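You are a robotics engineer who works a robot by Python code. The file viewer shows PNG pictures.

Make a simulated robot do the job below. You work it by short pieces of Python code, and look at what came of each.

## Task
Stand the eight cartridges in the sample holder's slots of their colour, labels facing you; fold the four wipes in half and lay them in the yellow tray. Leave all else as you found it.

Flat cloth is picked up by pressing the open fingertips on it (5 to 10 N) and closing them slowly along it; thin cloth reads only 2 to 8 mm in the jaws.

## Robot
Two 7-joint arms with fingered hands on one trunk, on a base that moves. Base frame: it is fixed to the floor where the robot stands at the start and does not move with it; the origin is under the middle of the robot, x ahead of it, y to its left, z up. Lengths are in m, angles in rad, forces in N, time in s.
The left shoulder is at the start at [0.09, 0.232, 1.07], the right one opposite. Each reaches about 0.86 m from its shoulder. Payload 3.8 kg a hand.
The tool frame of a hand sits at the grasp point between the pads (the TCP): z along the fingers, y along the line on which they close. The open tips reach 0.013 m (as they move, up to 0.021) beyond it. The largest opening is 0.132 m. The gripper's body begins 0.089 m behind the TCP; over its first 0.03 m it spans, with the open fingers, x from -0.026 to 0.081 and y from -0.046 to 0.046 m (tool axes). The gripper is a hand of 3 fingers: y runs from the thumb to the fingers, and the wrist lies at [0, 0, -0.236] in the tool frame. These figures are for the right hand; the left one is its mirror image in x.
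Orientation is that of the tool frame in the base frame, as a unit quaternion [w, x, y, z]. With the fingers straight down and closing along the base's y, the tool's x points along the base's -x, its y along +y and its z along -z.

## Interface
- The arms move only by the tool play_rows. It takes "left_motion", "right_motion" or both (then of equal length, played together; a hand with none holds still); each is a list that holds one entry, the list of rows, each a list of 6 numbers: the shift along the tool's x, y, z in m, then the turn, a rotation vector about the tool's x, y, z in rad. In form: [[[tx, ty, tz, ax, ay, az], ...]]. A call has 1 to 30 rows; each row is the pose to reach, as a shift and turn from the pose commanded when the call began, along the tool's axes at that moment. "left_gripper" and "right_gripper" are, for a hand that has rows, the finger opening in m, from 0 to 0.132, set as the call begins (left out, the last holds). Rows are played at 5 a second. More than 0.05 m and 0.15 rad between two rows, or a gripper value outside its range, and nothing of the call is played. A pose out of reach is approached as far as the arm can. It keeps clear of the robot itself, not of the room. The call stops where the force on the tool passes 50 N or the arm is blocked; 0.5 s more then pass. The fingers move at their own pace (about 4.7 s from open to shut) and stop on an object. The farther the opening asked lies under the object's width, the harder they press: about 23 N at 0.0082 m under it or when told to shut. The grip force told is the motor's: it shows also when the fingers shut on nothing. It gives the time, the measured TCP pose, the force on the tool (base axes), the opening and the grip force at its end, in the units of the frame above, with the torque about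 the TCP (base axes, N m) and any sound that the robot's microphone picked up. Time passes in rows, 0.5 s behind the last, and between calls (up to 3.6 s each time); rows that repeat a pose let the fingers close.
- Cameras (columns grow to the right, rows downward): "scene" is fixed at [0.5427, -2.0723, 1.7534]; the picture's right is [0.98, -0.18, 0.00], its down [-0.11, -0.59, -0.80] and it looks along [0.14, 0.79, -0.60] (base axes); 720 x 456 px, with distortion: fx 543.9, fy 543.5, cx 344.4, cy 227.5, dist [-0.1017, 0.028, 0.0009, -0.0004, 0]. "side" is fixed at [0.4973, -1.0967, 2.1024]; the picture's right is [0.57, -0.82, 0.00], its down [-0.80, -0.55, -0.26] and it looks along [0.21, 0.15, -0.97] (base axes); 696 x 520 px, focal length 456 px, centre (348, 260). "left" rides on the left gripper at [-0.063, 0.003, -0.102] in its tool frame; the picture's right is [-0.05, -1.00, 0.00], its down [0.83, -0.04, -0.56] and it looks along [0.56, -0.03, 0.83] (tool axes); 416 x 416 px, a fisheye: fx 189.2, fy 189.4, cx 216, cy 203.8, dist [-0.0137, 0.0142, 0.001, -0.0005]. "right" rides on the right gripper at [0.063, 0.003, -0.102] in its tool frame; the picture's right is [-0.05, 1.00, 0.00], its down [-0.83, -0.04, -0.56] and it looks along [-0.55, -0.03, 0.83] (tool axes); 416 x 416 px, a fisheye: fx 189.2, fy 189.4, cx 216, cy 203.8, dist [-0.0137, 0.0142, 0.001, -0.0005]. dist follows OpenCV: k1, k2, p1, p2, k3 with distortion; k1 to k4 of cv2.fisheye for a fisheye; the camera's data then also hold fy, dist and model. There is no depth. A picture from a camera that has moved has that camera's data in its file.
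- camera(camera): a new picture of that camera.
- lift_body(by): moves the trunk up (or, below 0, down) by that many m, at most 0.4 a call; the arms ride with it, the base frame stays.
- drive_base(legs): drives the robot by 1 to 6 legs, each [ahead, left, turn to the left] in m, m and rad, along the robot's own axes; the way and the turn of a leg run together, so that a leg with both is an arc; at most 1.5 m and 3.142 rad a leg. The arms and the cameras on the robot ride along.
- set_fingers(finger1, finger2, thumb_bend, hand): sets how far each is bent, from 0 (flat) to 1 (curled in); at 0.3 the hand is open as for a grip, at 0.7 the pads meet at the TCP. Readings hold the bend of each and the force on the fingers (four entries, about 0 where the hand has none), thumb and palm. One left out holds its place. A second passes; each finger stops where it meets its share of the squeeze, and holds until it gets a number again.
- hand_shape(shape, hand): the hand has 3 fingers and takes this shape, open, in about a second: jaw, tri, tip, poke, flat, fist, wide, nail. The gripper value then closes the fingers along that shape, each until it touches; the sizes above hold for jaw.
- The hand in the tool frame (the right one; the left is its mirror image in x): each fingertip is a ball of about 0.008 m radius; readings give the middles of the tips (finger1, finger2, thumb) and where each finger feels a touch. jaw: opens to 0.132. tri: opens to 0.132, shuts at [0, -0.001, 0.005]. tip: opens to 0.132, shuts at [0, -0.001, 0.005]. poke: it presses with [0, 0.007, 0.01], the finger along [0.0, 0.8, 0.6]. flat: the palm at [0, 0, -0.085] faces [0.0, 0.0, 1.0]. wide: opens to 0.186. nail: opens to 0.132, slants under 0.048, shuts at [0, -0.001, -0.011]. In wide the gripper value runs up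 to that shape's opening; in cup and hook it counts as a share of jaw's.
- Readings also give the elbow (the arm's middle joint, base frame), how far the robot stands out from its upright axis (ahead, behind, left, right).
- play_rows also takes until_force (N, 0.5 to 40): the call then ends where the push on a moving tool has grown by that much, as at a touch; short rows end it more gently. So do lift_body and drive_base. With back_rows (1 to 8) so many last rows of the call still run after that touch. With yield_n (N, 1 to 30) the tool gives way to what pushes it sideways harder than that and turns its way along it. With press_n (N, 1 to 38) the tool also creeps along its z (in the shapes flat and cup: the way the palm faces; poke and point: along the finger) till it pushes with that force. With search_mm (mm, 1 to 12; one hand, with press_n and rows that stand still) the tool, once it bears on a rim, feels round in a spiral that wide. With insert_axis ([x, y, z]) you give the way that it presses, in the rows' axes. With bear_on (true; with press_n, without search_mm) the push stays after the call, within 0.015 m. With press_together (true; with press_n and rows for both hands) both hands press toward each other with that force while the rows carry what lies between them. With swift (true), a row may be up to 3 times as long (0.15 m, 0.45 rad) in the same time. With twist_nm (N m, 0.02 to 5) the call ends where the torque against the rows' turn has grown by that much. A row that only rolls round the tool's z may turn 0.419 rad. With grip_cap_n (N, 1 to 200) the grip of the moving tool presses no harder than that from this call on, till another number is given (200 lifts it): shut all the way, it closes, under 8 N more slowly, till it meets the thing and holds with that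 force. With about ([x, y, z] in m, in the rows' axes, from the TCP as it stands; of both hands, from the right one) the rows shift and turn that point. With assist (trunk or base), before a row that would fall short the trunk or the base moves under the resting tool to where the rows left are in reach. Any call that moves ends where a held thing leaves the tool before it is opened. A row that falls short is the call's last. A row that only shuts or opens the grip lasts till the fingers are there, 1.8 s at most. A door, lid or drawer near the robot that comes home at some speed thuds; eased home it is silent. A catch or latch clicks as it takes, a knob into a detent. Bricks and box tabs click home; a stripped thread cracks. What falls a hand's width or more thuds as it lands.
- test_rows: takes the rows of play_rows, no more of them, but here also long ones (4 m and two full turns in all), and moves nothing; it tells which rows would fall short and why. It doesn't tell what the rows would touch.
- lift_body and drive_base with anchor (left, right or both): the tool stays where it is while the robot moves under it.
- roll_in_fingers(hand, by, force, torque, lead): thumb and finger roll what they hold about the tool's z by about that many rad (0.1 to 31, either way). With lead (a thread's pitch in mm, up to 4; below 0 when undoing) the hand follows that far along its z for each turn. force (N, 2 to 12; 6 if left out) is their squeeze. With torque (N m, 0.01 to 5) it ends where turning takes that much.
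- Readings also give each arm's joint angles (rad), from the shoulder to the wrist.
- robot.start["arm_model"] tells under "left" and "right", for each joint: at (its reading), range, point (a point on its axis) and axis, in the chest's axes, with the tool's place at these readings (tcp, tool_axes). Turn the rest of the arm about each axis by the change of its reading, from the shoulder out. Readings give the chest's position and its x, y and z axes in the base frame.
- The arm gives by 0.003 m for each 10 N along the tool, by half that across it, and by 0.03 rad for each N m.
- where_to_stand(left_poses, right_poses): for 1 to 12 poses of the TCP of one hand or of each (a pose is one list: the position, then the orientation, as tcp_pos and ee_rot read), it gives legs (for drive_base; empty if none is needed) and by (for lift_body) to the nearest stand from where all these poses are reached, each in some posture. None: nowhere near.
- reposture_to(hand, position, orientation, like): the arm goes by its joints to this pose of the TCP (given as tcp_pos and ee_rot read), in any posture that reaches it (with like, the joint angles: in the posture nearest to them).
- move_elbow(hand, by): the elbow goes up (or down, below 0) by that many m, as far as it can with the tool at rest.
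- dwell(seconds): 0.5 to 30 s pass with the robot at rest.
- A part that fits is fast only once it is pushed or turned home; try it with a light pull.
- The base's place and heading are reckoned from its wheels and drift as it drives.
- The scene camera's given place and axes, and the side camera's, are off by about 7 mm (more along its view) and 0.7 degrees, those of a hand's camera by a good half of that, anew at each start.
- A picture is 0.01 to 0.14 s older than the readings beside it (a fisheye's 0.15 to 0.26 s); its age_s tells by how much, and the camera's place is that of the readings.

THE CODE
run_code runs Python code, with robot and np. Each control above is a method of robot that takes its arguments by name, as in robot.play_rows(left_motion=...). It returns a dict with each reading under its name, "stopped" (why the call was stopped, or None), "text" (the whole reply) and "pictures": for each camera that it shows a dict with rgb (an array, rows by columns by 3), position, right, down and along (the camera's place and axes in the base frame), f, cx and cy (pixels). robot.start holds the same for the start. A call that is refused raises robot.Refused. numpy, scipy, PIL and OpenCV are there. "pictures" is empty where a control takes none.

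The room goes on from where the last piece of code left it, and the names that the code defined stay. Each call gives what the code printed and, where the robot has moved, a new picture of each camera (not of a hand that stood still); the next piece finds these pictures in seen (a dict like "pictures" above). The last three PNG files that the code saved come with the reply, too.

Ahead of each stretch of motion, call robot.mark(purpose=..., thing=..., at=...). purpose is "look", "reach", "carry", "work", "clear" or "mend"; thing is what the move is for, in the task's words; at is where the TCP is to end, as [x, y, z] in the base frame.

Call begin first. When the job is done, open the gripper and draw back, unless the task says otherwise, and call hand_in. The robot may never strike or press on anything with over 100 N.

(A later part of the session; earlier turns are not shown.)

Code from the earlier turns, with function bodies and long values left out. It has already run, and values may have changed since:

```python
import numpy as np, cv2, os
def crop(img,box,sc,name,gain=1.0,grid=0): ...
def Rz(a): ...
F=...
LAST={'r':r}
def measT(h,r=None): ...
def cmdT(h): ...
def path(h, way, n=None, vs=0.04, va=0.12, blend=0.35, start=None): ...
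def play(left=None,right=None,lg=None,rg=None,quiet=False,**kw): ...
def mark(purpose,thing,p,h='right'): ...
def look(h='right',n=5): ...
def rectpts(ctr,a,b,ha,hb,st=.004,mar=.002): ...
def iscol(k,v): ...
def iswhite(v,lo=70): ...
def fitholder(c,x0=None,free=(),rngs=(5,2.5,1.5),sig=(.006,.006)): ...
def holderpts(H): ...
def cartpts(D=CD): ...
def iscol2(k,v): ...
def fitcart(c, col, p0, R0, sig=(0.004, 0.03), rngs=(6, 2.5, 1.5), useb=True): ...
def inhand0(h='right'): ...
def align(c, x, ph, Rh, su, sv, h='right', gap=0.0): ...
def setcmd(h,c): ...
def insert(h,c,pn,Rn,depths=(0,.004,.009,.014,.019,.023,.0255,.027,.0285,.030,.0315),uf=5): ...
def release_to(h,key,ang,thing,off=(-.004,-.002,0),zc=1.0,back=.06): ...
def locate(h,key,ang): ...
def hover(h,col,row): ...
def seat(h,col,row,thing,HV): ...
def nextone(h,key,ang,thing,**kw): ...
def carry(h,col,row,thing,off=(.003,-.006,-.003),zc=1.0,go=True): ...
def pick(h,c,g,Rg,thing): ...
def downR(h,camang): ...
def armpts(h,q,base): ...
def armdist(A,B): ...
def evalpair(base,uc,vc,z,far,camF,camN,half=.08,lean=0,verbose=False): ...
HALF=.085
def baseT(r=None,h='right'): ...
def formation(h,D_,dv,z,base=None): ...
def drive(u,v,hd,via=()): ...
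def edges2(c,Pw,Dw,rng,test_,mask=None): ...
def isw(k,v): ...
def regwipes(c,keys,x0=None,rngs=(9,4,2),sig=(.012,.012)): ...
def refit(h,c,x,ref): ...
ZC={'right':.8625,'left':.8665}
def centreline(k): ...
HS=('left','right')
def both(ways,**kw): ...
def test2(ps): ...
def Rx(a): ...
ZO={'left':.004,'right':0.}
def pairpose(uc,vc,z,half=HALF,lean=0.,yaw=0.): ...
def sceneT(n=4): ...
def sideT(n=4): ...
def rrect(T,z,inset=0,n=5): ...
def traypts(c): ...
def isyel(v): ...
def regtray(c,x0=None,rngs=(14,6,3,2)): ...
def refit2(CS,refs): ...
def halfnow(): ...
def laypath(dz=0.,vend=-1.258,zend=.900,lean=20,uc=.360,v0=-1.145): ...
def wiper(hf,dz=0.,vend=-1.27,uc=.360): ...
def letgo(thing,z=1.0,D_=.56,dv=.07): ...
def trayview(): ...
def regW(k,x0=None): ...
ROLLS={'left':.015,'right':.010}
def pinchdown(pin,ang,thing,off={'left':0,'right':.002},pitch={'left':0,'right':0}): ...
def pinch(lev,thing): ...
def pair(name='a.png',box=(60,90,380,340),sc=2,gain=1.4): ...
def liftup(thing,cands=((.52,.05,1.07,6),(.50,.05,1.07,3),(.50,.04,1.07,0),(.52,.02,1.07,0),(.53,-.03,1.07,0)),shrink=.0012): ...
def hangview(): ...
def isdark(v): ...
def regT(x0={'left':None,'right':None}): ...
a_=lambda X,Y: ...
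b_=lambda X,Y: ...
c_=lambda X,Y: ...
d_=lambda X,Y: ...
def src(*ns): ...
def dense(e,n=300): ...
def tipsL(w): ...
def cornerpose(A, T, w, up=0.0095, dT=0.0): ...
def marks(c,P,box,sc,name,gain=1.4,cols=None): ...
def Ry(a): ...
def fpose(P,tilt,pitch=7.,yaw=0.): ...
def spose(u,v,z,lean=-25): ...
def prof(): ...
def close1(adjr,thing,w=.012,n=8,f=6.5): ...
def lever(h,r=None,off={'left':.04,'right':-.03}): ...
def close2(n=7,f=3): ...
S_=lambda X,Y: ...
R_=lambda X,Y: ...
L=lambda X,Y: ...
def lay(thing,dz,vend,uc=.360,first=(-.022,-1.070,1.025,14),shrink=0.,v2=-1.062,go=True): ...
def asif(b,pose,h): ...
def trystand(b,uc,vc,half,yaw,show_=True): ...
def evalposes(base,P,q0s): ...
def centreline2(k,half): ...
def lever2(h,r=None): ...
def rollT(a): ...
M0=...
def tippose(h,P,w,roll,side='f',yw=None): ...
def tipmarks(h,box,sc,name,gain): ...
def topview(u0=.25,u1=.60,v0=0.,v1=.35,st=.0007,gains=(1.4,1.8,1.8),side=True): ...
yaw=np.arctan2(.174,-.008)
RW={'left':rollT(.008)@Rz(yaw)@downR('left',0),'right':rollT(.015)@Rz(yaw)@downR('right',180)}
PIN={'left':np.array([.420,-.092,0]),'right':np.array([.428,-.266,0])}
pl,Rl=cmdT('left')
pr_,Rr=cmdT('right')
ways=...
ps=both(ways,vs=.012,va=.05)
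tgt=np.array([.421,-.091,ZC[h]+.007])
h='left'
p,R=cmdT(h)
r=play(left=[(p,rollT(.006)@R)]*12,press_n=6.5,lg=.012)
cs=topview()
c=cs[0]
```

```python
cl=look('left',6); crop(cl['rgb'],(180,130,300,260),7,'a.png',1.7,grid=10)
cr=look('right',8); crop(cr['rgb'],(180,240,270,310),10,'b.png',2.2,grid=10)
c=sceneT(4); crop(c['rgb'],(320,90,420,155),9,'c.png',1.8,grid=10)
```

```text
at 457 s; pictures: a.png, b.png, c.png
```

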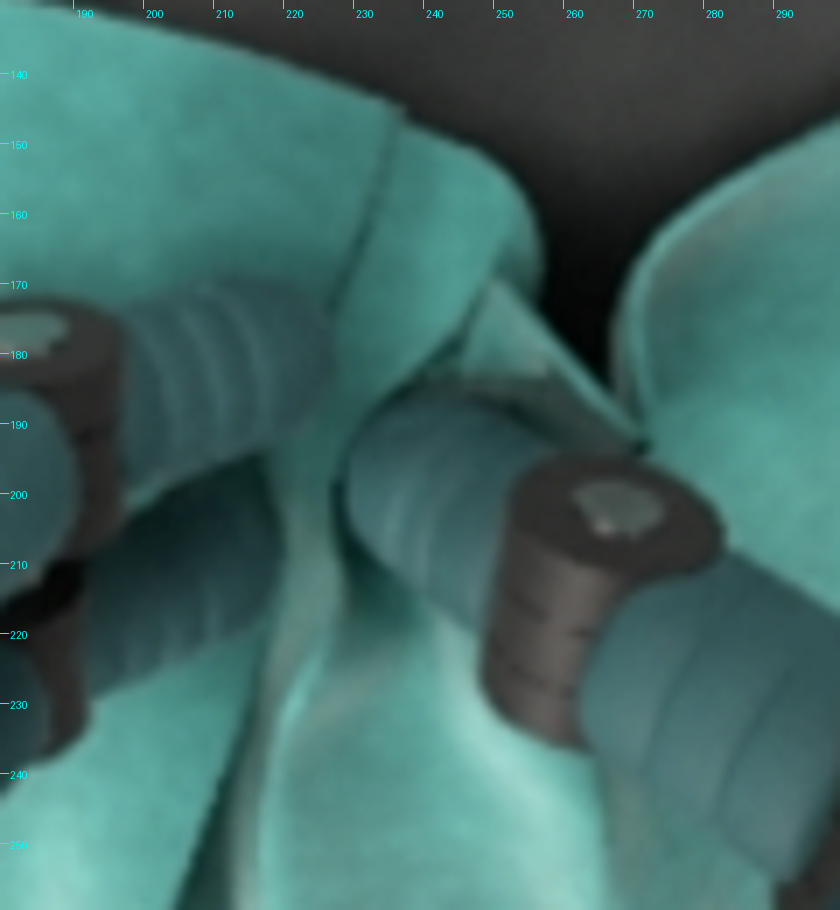

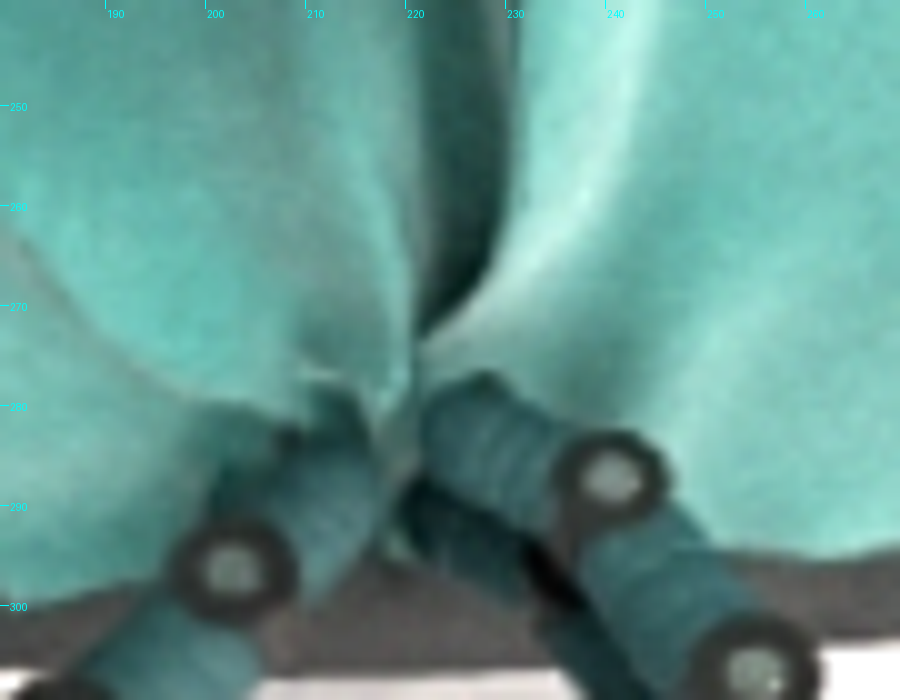

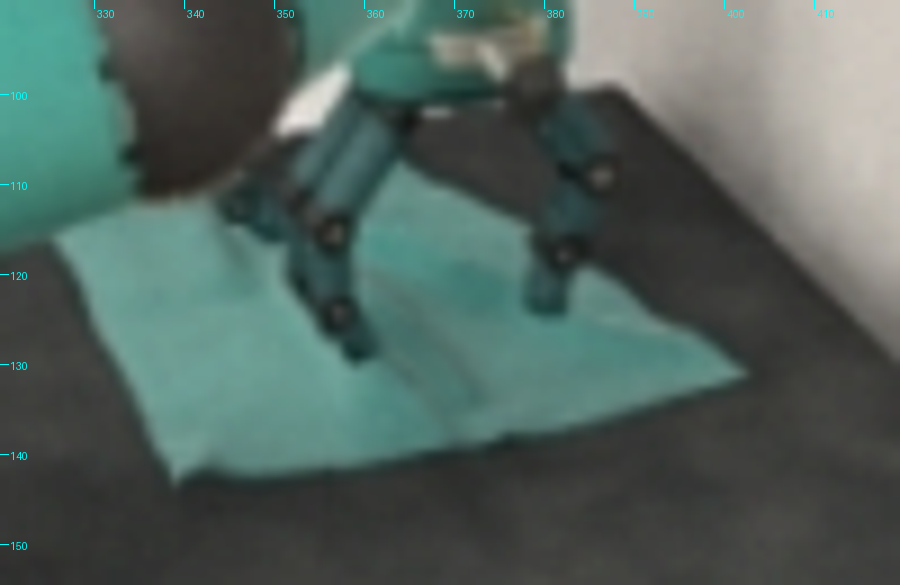

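```python
h='left'
r=play(left=[cmdT(h)]*7,press_n=3,lg=0)
cl=look('left',6); crop(cl['rgb'],(180,130,300,260),7,'a.png',1.7,grid=10)
cr=look('right',8); crop(cr['rgb'],(180,240,270,310),10,'b.png',2.2,grid=10)
```

```text
t 458.7 stopped None
left tcp [ 0.4208 -0.0915  0.8658] err [0. 0. 0.] [0. 0. 0.] F [ 0.5 -1.2  3.2] M [ 0.08 -0.09  0.02] gap 0.0053 grip 23.4
   q [2.236, 0.705, -1.658, 1.014, -1.223, 1.466, 0.684] elbow [0.17 0.06 1.12] ff [0.0, 0.1, 0.0, 0.0, 0.1, 0.1] tips [[-0.0126, 0.0029, 0.0048], [0.012, 0.0029, 0.0017], [-0.0001, -0.0081, 0.0015]]
   ["left joints allow a turn about the tool's z of: [3.665, -2.443]", 'stops so far: 1']
at 459 s; pictures: scene, left, side, a.png, b.png
```

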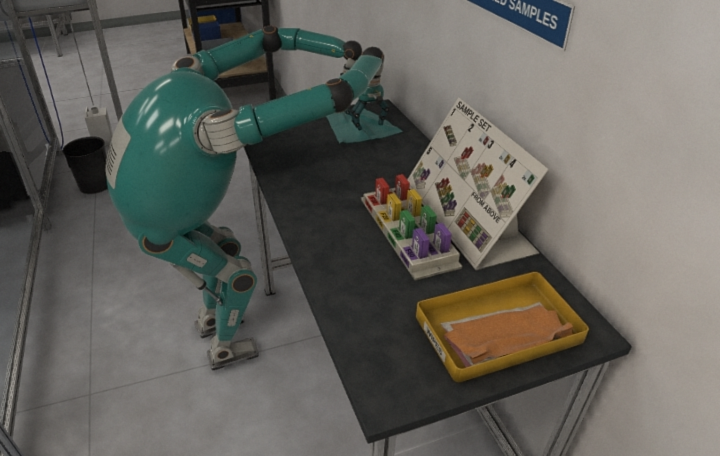

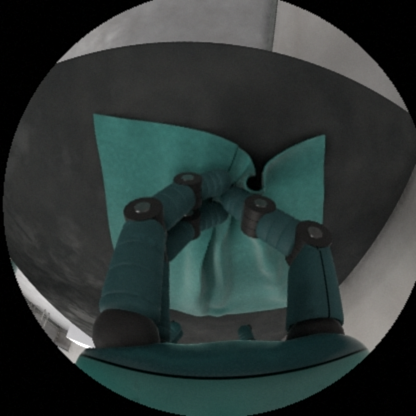

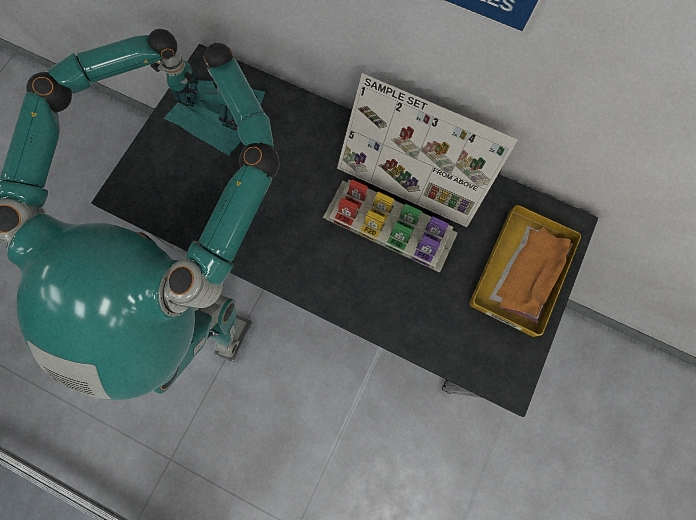

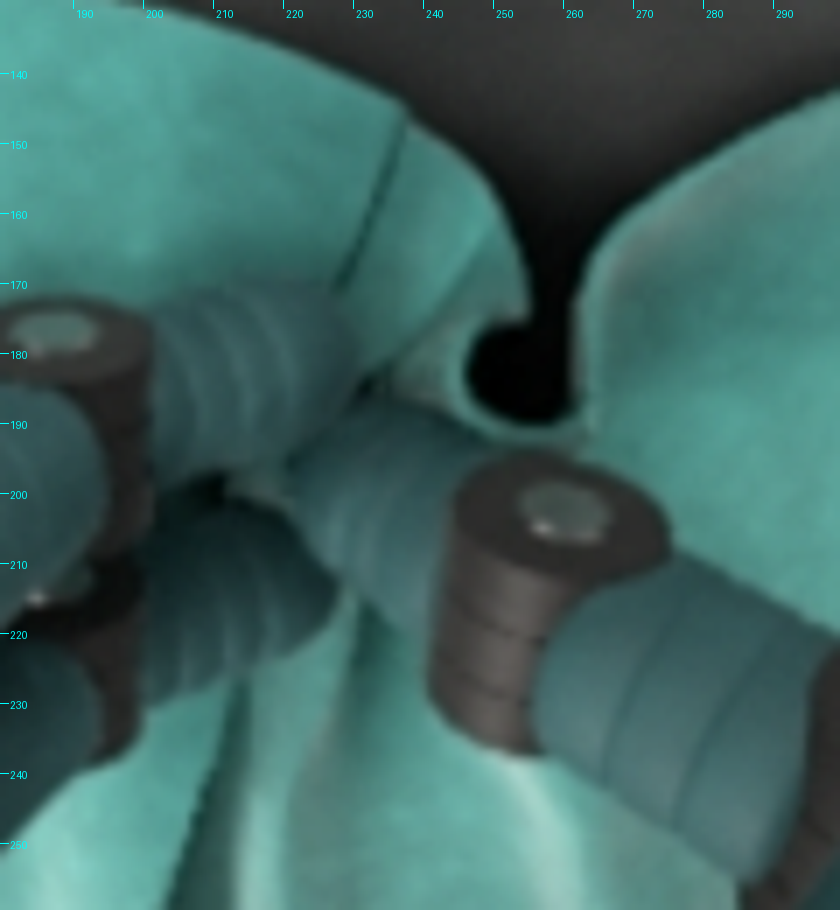

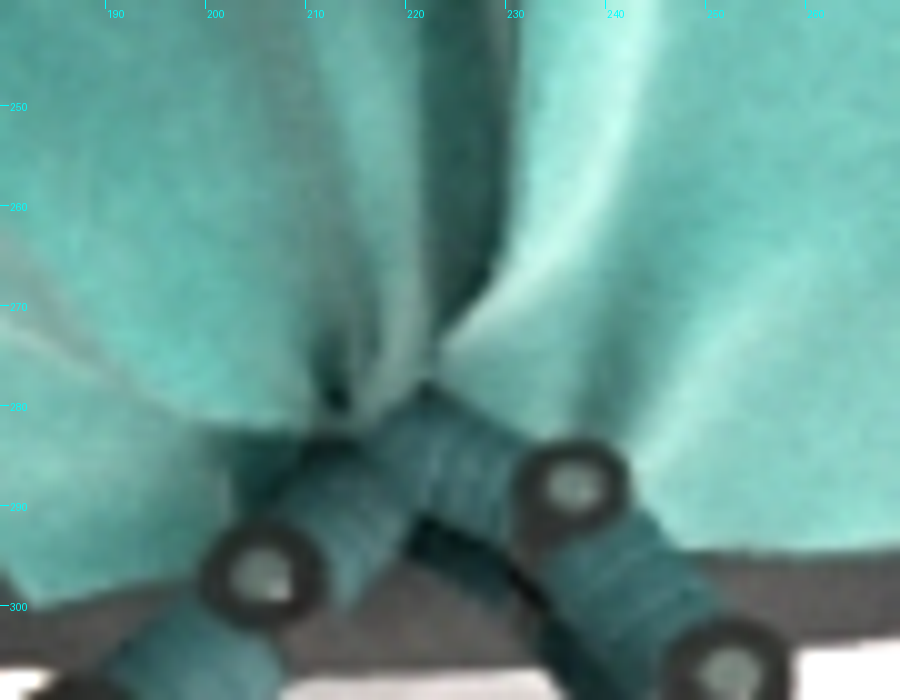

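```python
h='left'; p,R=cmdT(h); e=p+[0,0,.027]; mark('work','teal wipe',e,h)
r=play(left=path(h,[(e,R)],vs=.006))
cs=topview()
cl=look('left',6); crop(cl['rgb'],(140,110,340,300),4.5,'b.png',1.7,grid=10)
cr=look('right',8); crop(cr['rgb'],(130,130,320,320),4.5,'c.png',2.2,grid=10)
```

```text
t 460.5 stopped None
left tcp [ 0.4206 -0.091   0.8911] err [-0.0001  0.0005 -0.0017] [-0.001  0.004 -0.   ] F [-0.5 -0.3 -0.1] M [ 0.03 -0.07  0.02] gap 0.0044 grip 23.1
   q [2.271, 0.707, -1.644, 0.99, -1.21, 1.515, 0.672] elbow [0.16 0.06 1.14] ff [0.1, 0.0, 0.0, 0.0, 0.1, 0.0] tips [[-0.0126, 0.0029, 0.0048], [0.0118, 0.0022, 0.0017], [-0.0005, -0.0074, 0.0]]
   ["left joints allow a turn about the tool's z of: [3.665, -2.443]", 'stops so far: 1']
at 461 s; pictures: scene, left, side, a.png, b.png, c.png
```

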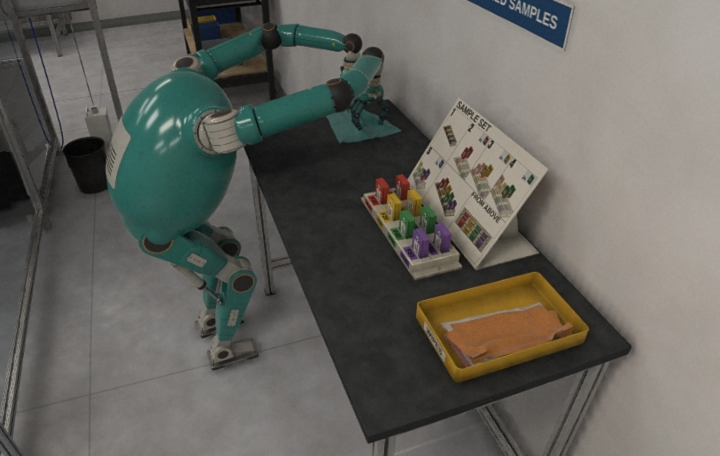

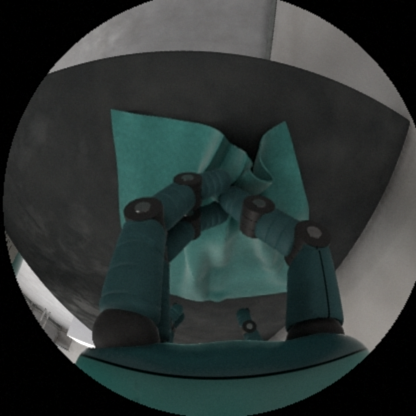

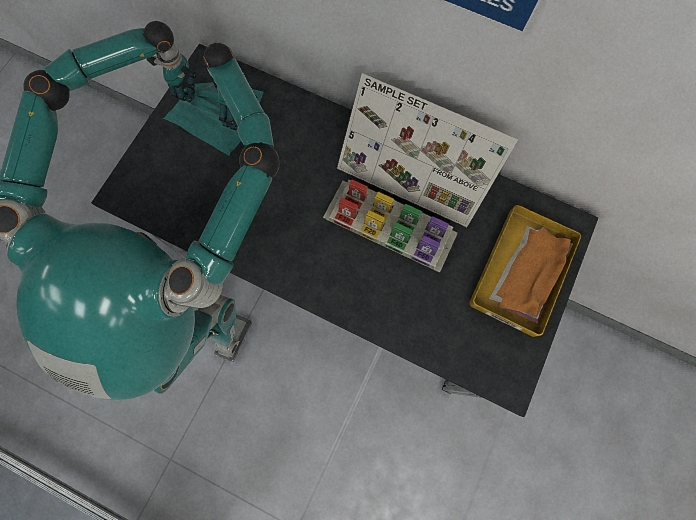

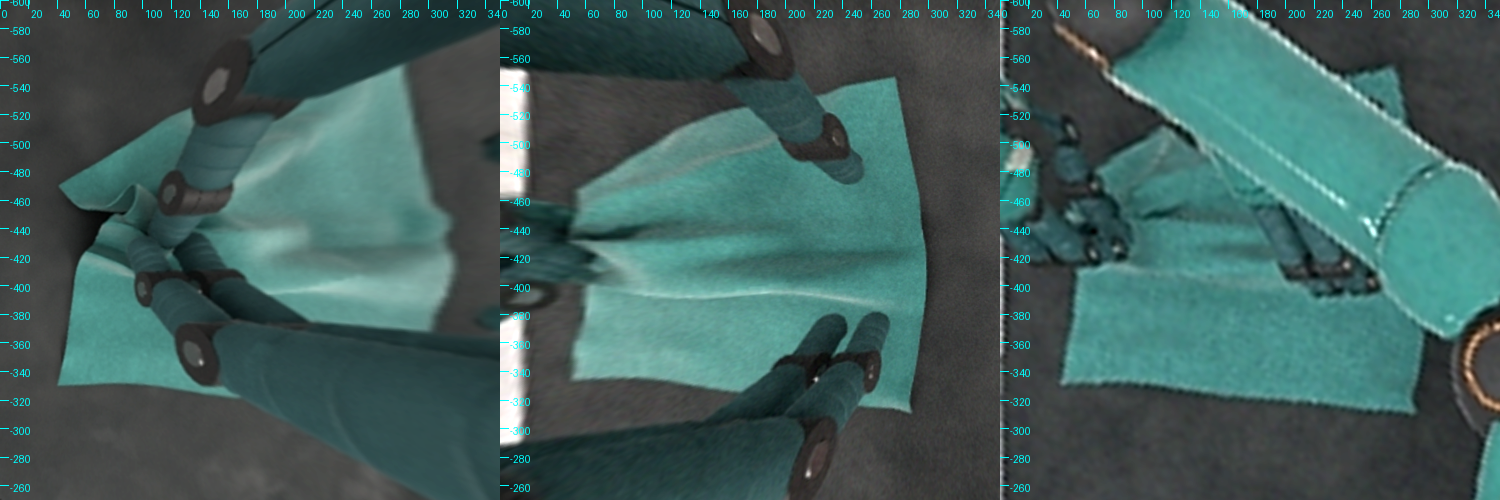

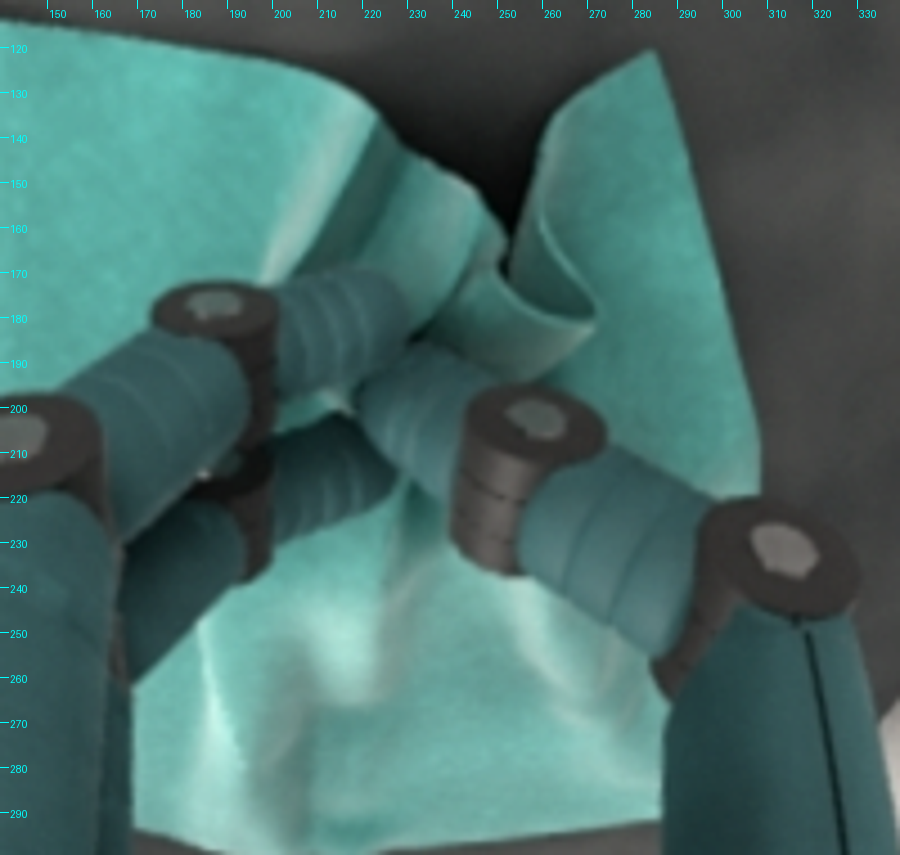

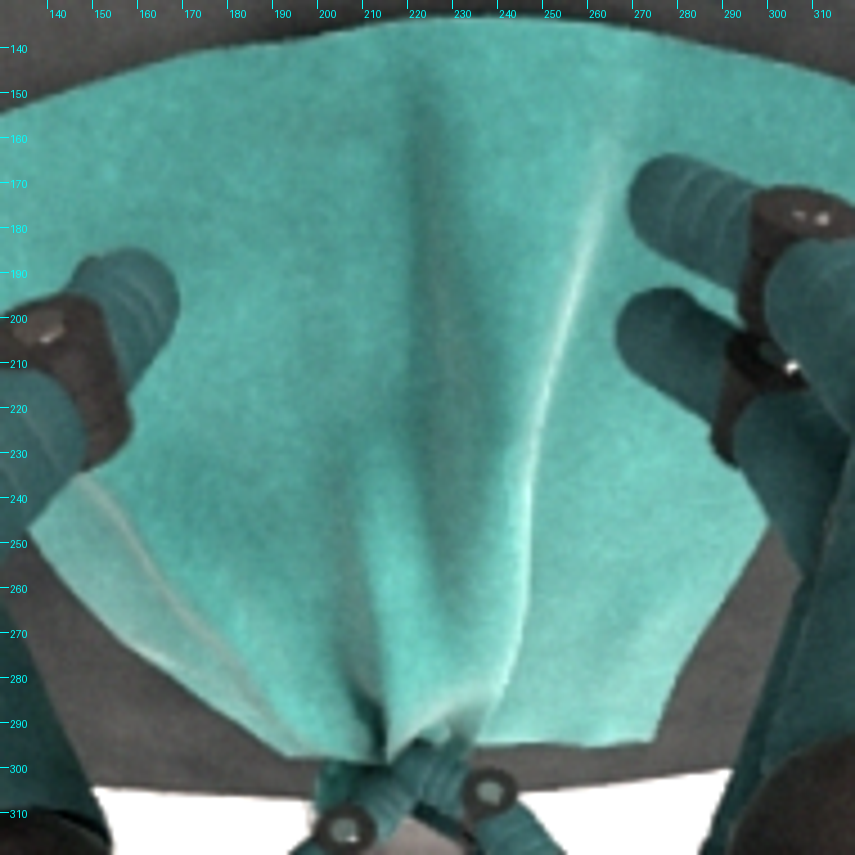

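```python
h='right'; tgt=np.array([.4265,-.261,ZC[h]+.007]); Rr=rollT(.017)@Rz(yaw)@downR('right',180)
mark('reach','teal wipe',tgt,h)
r=play(right=path(h,[(tgt,Rr)],vs=.014),rg=.06,quiet=True)
r=play(right=[cmdT(h)]*5,press_n=6.5); print(lever2(h))
p,R=measT(h); print((np.array(r[h+'_fingertips'])@R.T+p).round(4))
c=look(h,4); crop(c['rgb'],(60,100,380,340),3,'a.png',1.9)
```

```text
t 462.9 stopped None
right tcp [ 0.427  -0.2625  0.8591] err [0. 0. 0.] [0. 0. 0.] F [-0.2 -0.8  7.6] M [-0.04  0.01  0.01] gap 0.0601 grip 0.0
   q [2.14, 0.719, -1.475, 1.096, -1.367, 1.539, 0.902] elbow [ 0.23 -0.49  1.1 ] ff [0.0, 0.0, 0.0, 0.0, 2.8, 0.0] tips [[0.0122, 0.0376, 0.0048], [-0.0123, 0.0383, 0.0047], [0.0003, -0.0391, 0.0041]]
   ["right joints allow a turn about the tool's z of: [2.094, -3.84]", 'stops so far: 1']
0.0027
[[ 0.3899 -0.2762  0.8551]
 [ 0.3882 -0.2518  0.8552]
 [ 0.466  -0.2612  0.8542]]
at 463 s; pictures: scene, right, side, a.png
```

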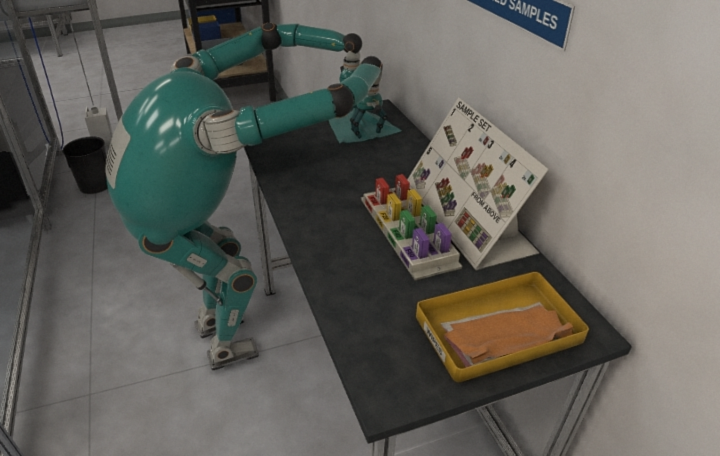

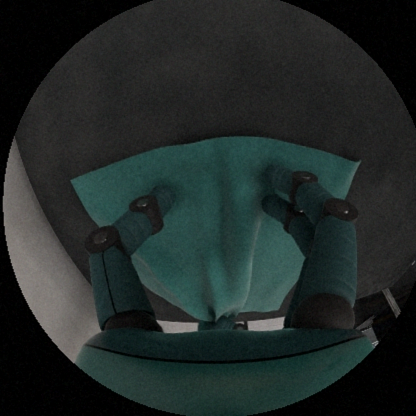

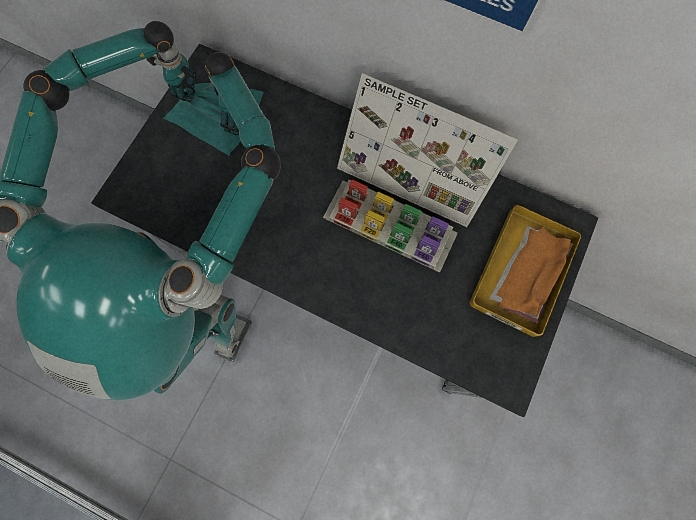

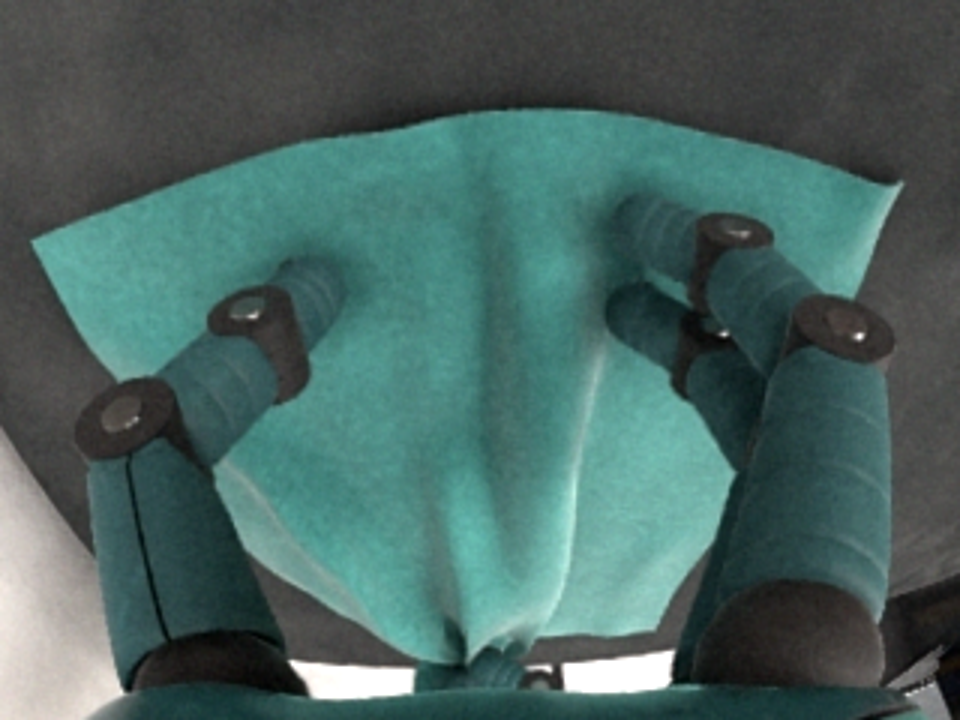

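```python
h='right'; p,R=cmdT(h); mark('work','teal wipe',p,h)
r=play(right=[(p,rollT(.003)@R)]*10,press_n=6.5,rg=.013); print(lever2(h))
cs=topview(); crop(cs[1]['rgb'],(130,100,330,330),4,'c.png',2.0,grid=10)
c=sceneT(4); crop(c['rgb'],(320,90,420,155),9,'b.png',1.8,grid=10)
```

```text
t 465.4 stopped None
right tcp [ 0.4269 -0.262   0.8586] err [0. 0. 0.] [0. 0. 0.] F [ 0.3 -0.8  7.3] M [0.   0.01 0.01] gap 0.0073 grip 0.3
   q [2.142, 0.712, -1.475, 1.084, -1.365, 1.548, 0.899] elbow [ 0.23 -0.48  1.1 ] ff [0.0, 0.1, 0.0, 0.0, 0.0, 0.1] tips [[0.0125, 0.008, 0.0039], [-0.0122, 0.0079, 0.0032], [-0.0004, -0.0096, 0.0018]]
   ["right joints allow a turn about the tool's z of: [2.094, -3.84]", 'stops so far: 1']
0.004
at 465 s; pictures: scene, right, side, a.png, c.png, b.png
```

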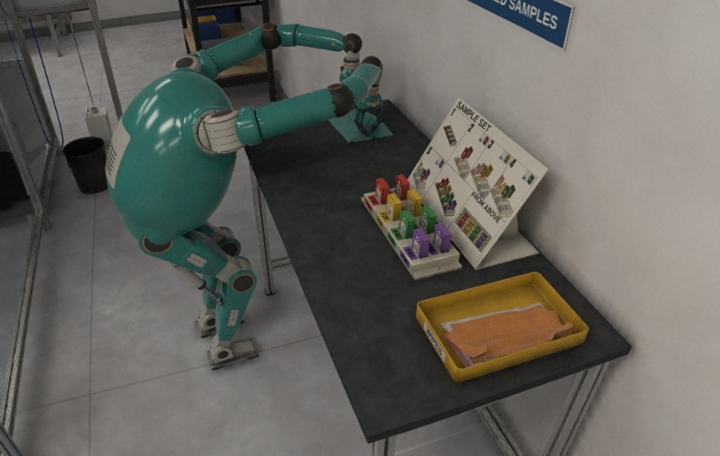

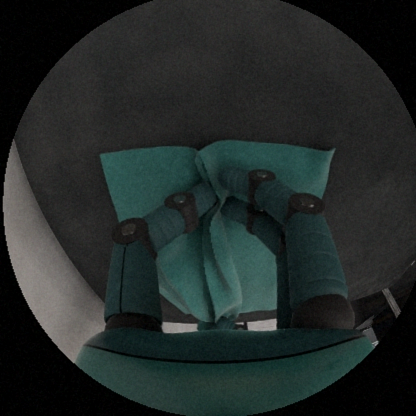

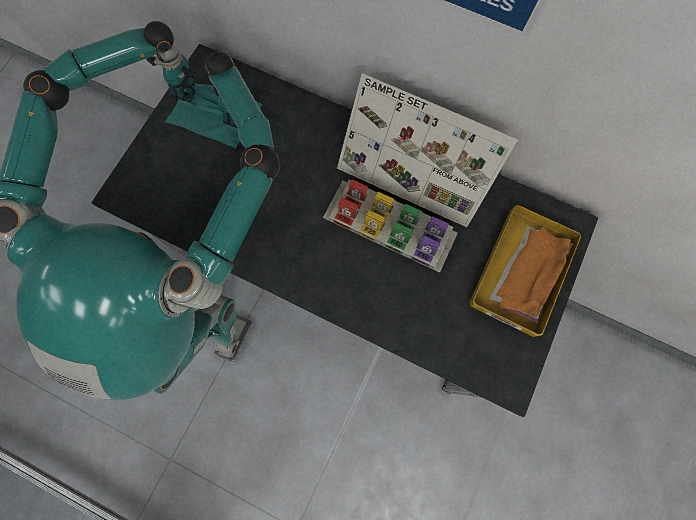

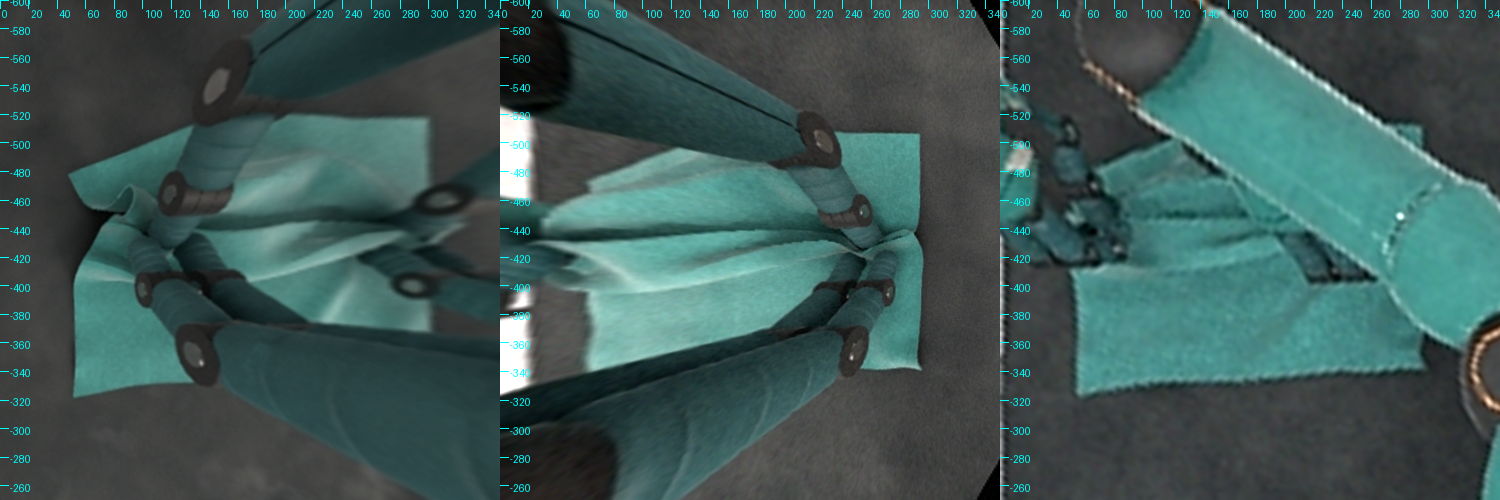

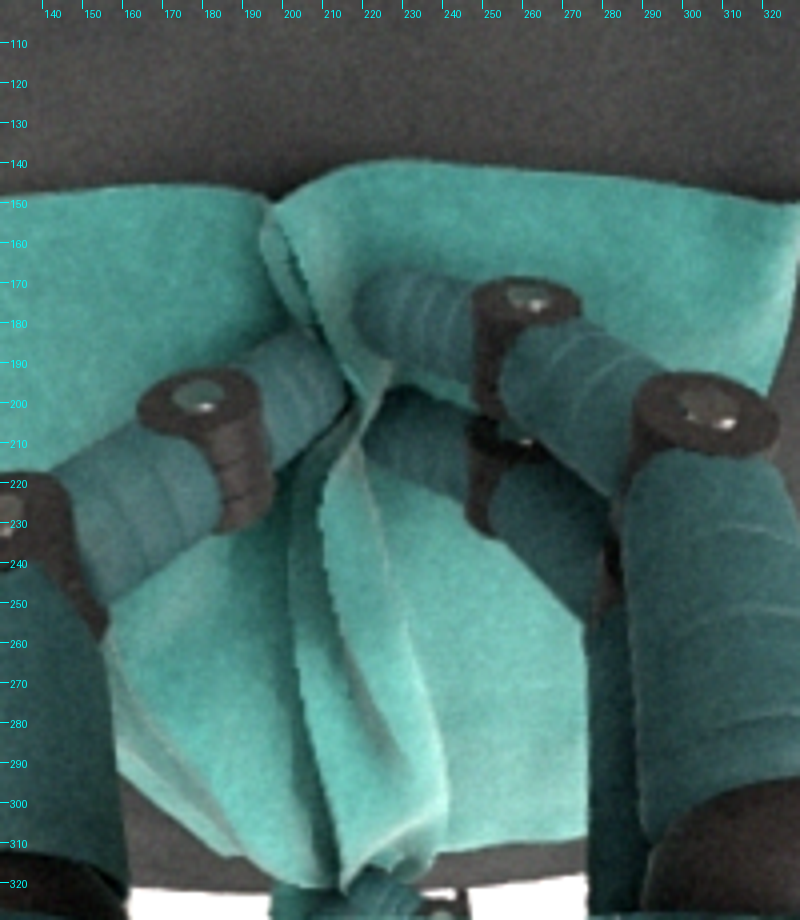

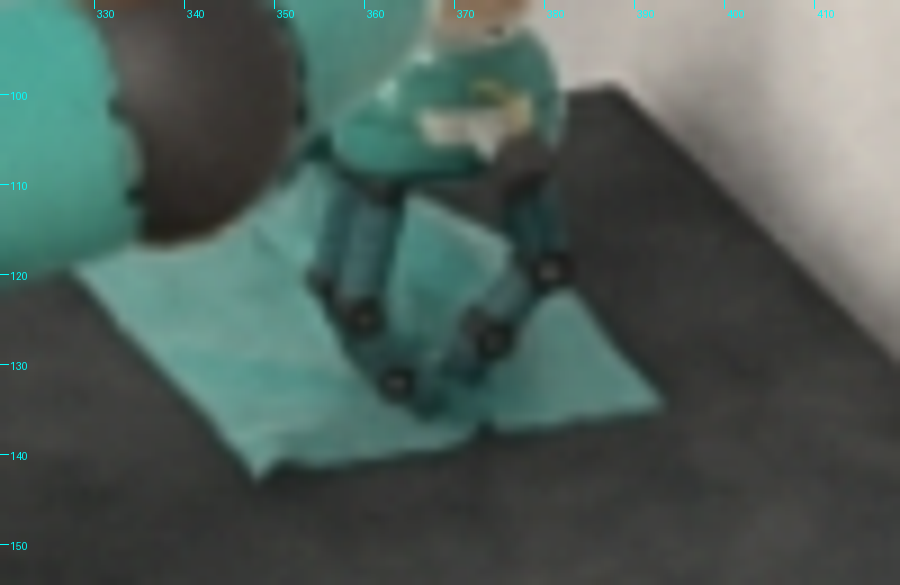

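```python
h='right'
r=play(right=[cmdT(h)]*6,press_n=3,rg=0)
cr=look('right',8); crop(cr['rgb'],(160,130,290,270),6,'a.png',2.0,grid=10)
cl=look('left',6); crop(cl['rgb'],(170,240,280,335),8,'b.png',1.7,grid=10)
```

```text
t 467.0 stopped None
right tcp [ 0.4269 -0.2619  0.8587] err [0. 0. 0.] [0. 0. 0.] F [-1.3  0.4  3.2] M [0.01 0.01 0.  ] gap 0.0053 grip 22.9
   q [2.142, 0.71, -1.475, 1.08, -1.361, 1.55, 0.897] elbow [ 0.23 -0.48  1.1 ] ff [0.0, 0.1, 0.0, 0.0, 0.0, 0.1] tips [[0.0118, 0.0066, 0.0052], [-0.0119, 0.0049, 0.0039], [0.0002, -0.0071, 0.0002]]
   ["right joints allow a turn about the tool's z of: [2.094, -3.84]", 'stops so far: 1']
at 467 s; pictures: scene, side, a.png, b.png
```

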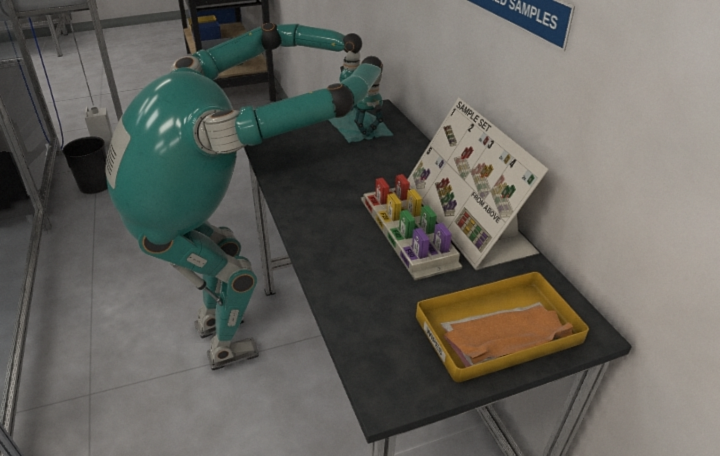

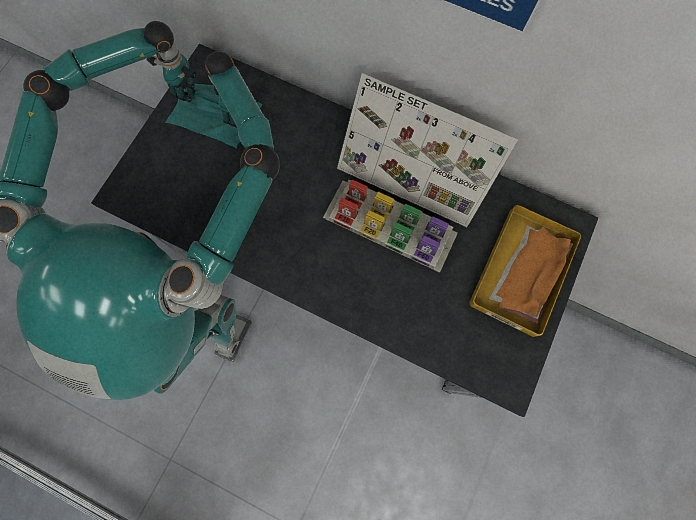

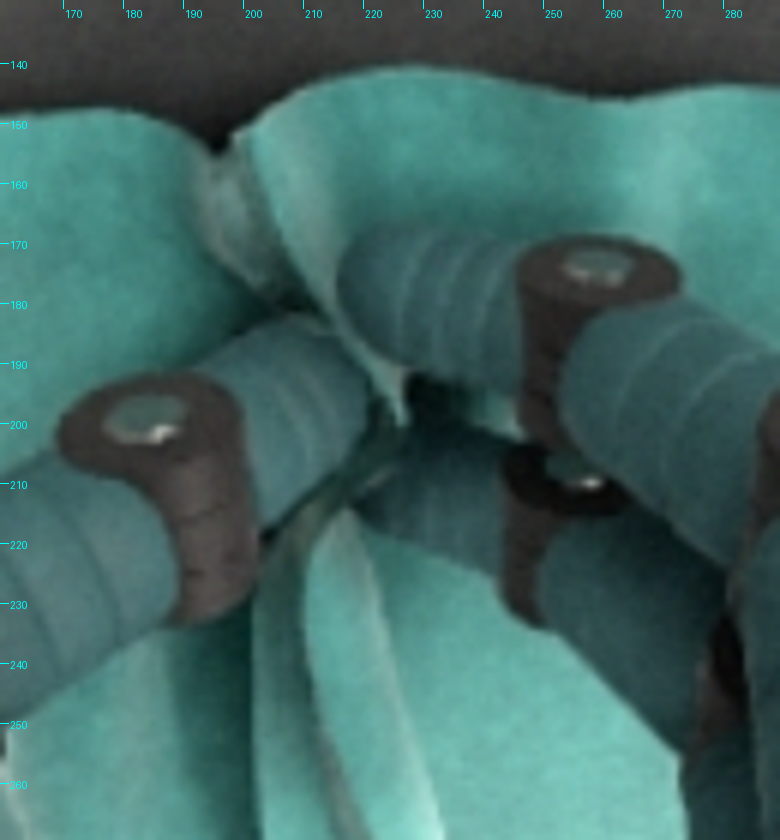

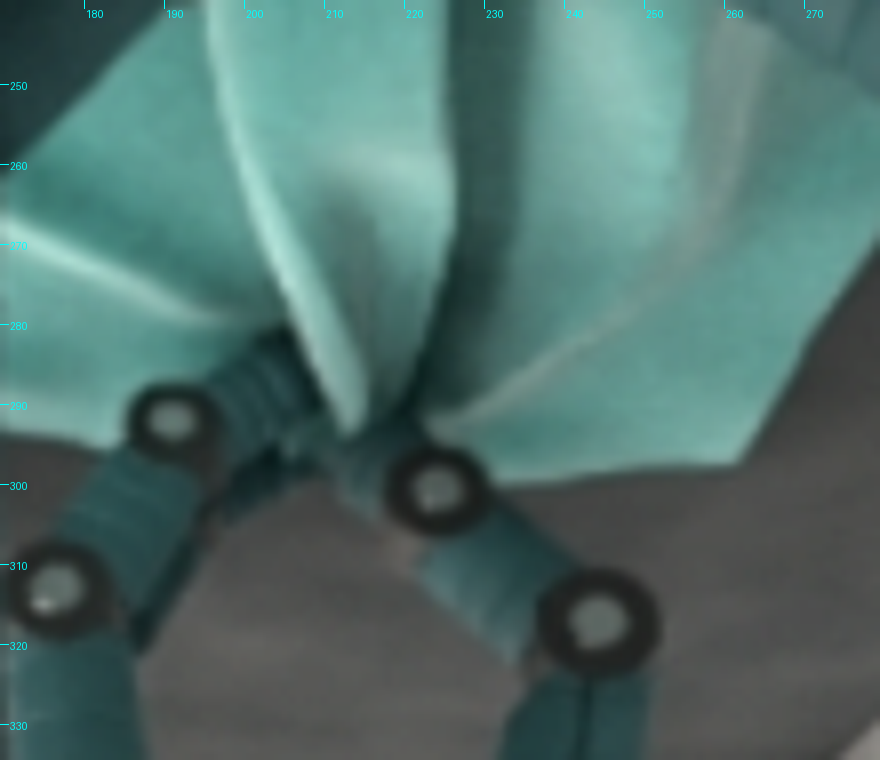

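```python
pl,Rl=cmdT('left'); pr_,Rr=cmdT('right')
ways={'left':[(np.array([pl[0],pl[1]-.0005,.897]),Rl),(np.array([pl[0],pl[1]-.0012,.940]),Rl)],'right':[(np.array([pr_[0],pr_[1]+.0005,.893]),Rr),(np.array([pr_[0],pr_[1]+.0012,.936]),Rr)]}
psr=path('right',ways['right'],vs=.010); zs=np.array([p[2] for p,_ in psr])
psl=[(np.array([pl[0],pl[1]-.0012*(i+1)/len(zs),np.logaddexp(pl[2]/.006,(z+.004)/.006)*.006-(.0005)]),Rl) for i,z in enumerate(zs)]
print(np.round([p[2] for p,_ in psl],4),zs.round(4))
mark('work','teal wipe',psl[-1][0],'left')
r=play(left=psl,right=psr)
cs=topview(); pair('b.png',(100,80,340,330),3,1.6)
c=sceneT(4); crop(c['rgb'],(320,80,420,155),9,'c.png',1.8,grid=10)
```

```text
[0.8924 0.8926 0.8934 0.8962 0.9021 0.9103 0.9191 0.9281 0.9365 0.9395] [0.8617 0.8701 0.8792 0.8883 0.8974 0.9064 0.9155 0.9246 0.933  0.936 ]
t 469.5 stopped None
left tcp [ 0.4209 -0.0922  0.938 ] err [ 0.0001  0.0005 -0.0015] [-0.001  0.004 -0.   ] F [-0.4 -0.8 -0.4] M [ 0.12 -0.06  0.02] gap 0.0044 grip 22.7
   q [2.334, 0.696, -1.621, 0.922, -1.187, 1.604, 0.642] elbow [0.16 0.05 1.15] ff [0.0, 0.0, 0.0, 0.0, 0.0, 0.1] tips [[-0.0126, 0.0029, 0.0048], [0.0118, 0.0022, 0.0017], [-0.0005, -0.0074, 0.0]]
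right tcp [ 0.427  -0.2617  0.9345] err [ 0.     -0.001  -0.0015] [ 0.001  0.001 -0.001] F [-0.1 -0.1 -0.3] M [ 0.04 -0.02 -0.01] gap 0.004 grip 22.7
   q [2.251, 0.709, -1.436, 1.007, -1.318, 1.681, 0.866] elbow [ 0.23 -0.47  1.14] ff [0.0, 0.0, 0.1, 0.1, 0.0, 0.0] tips [[0.0126, 0.0064, 0.004], [-0.0119, 0.0049, 0.0039], [0.0, -0.0073, 0.0017]]
   ["left joints allow a turn about the tool's z of: [3.665, -2.443]", "right joints allow a turn about the tool's z of: [2.094, -3.84]", 'stops so far: 1']
at 470 s; pictures: scene, right, left, side, a.png, b.png, c.png
```

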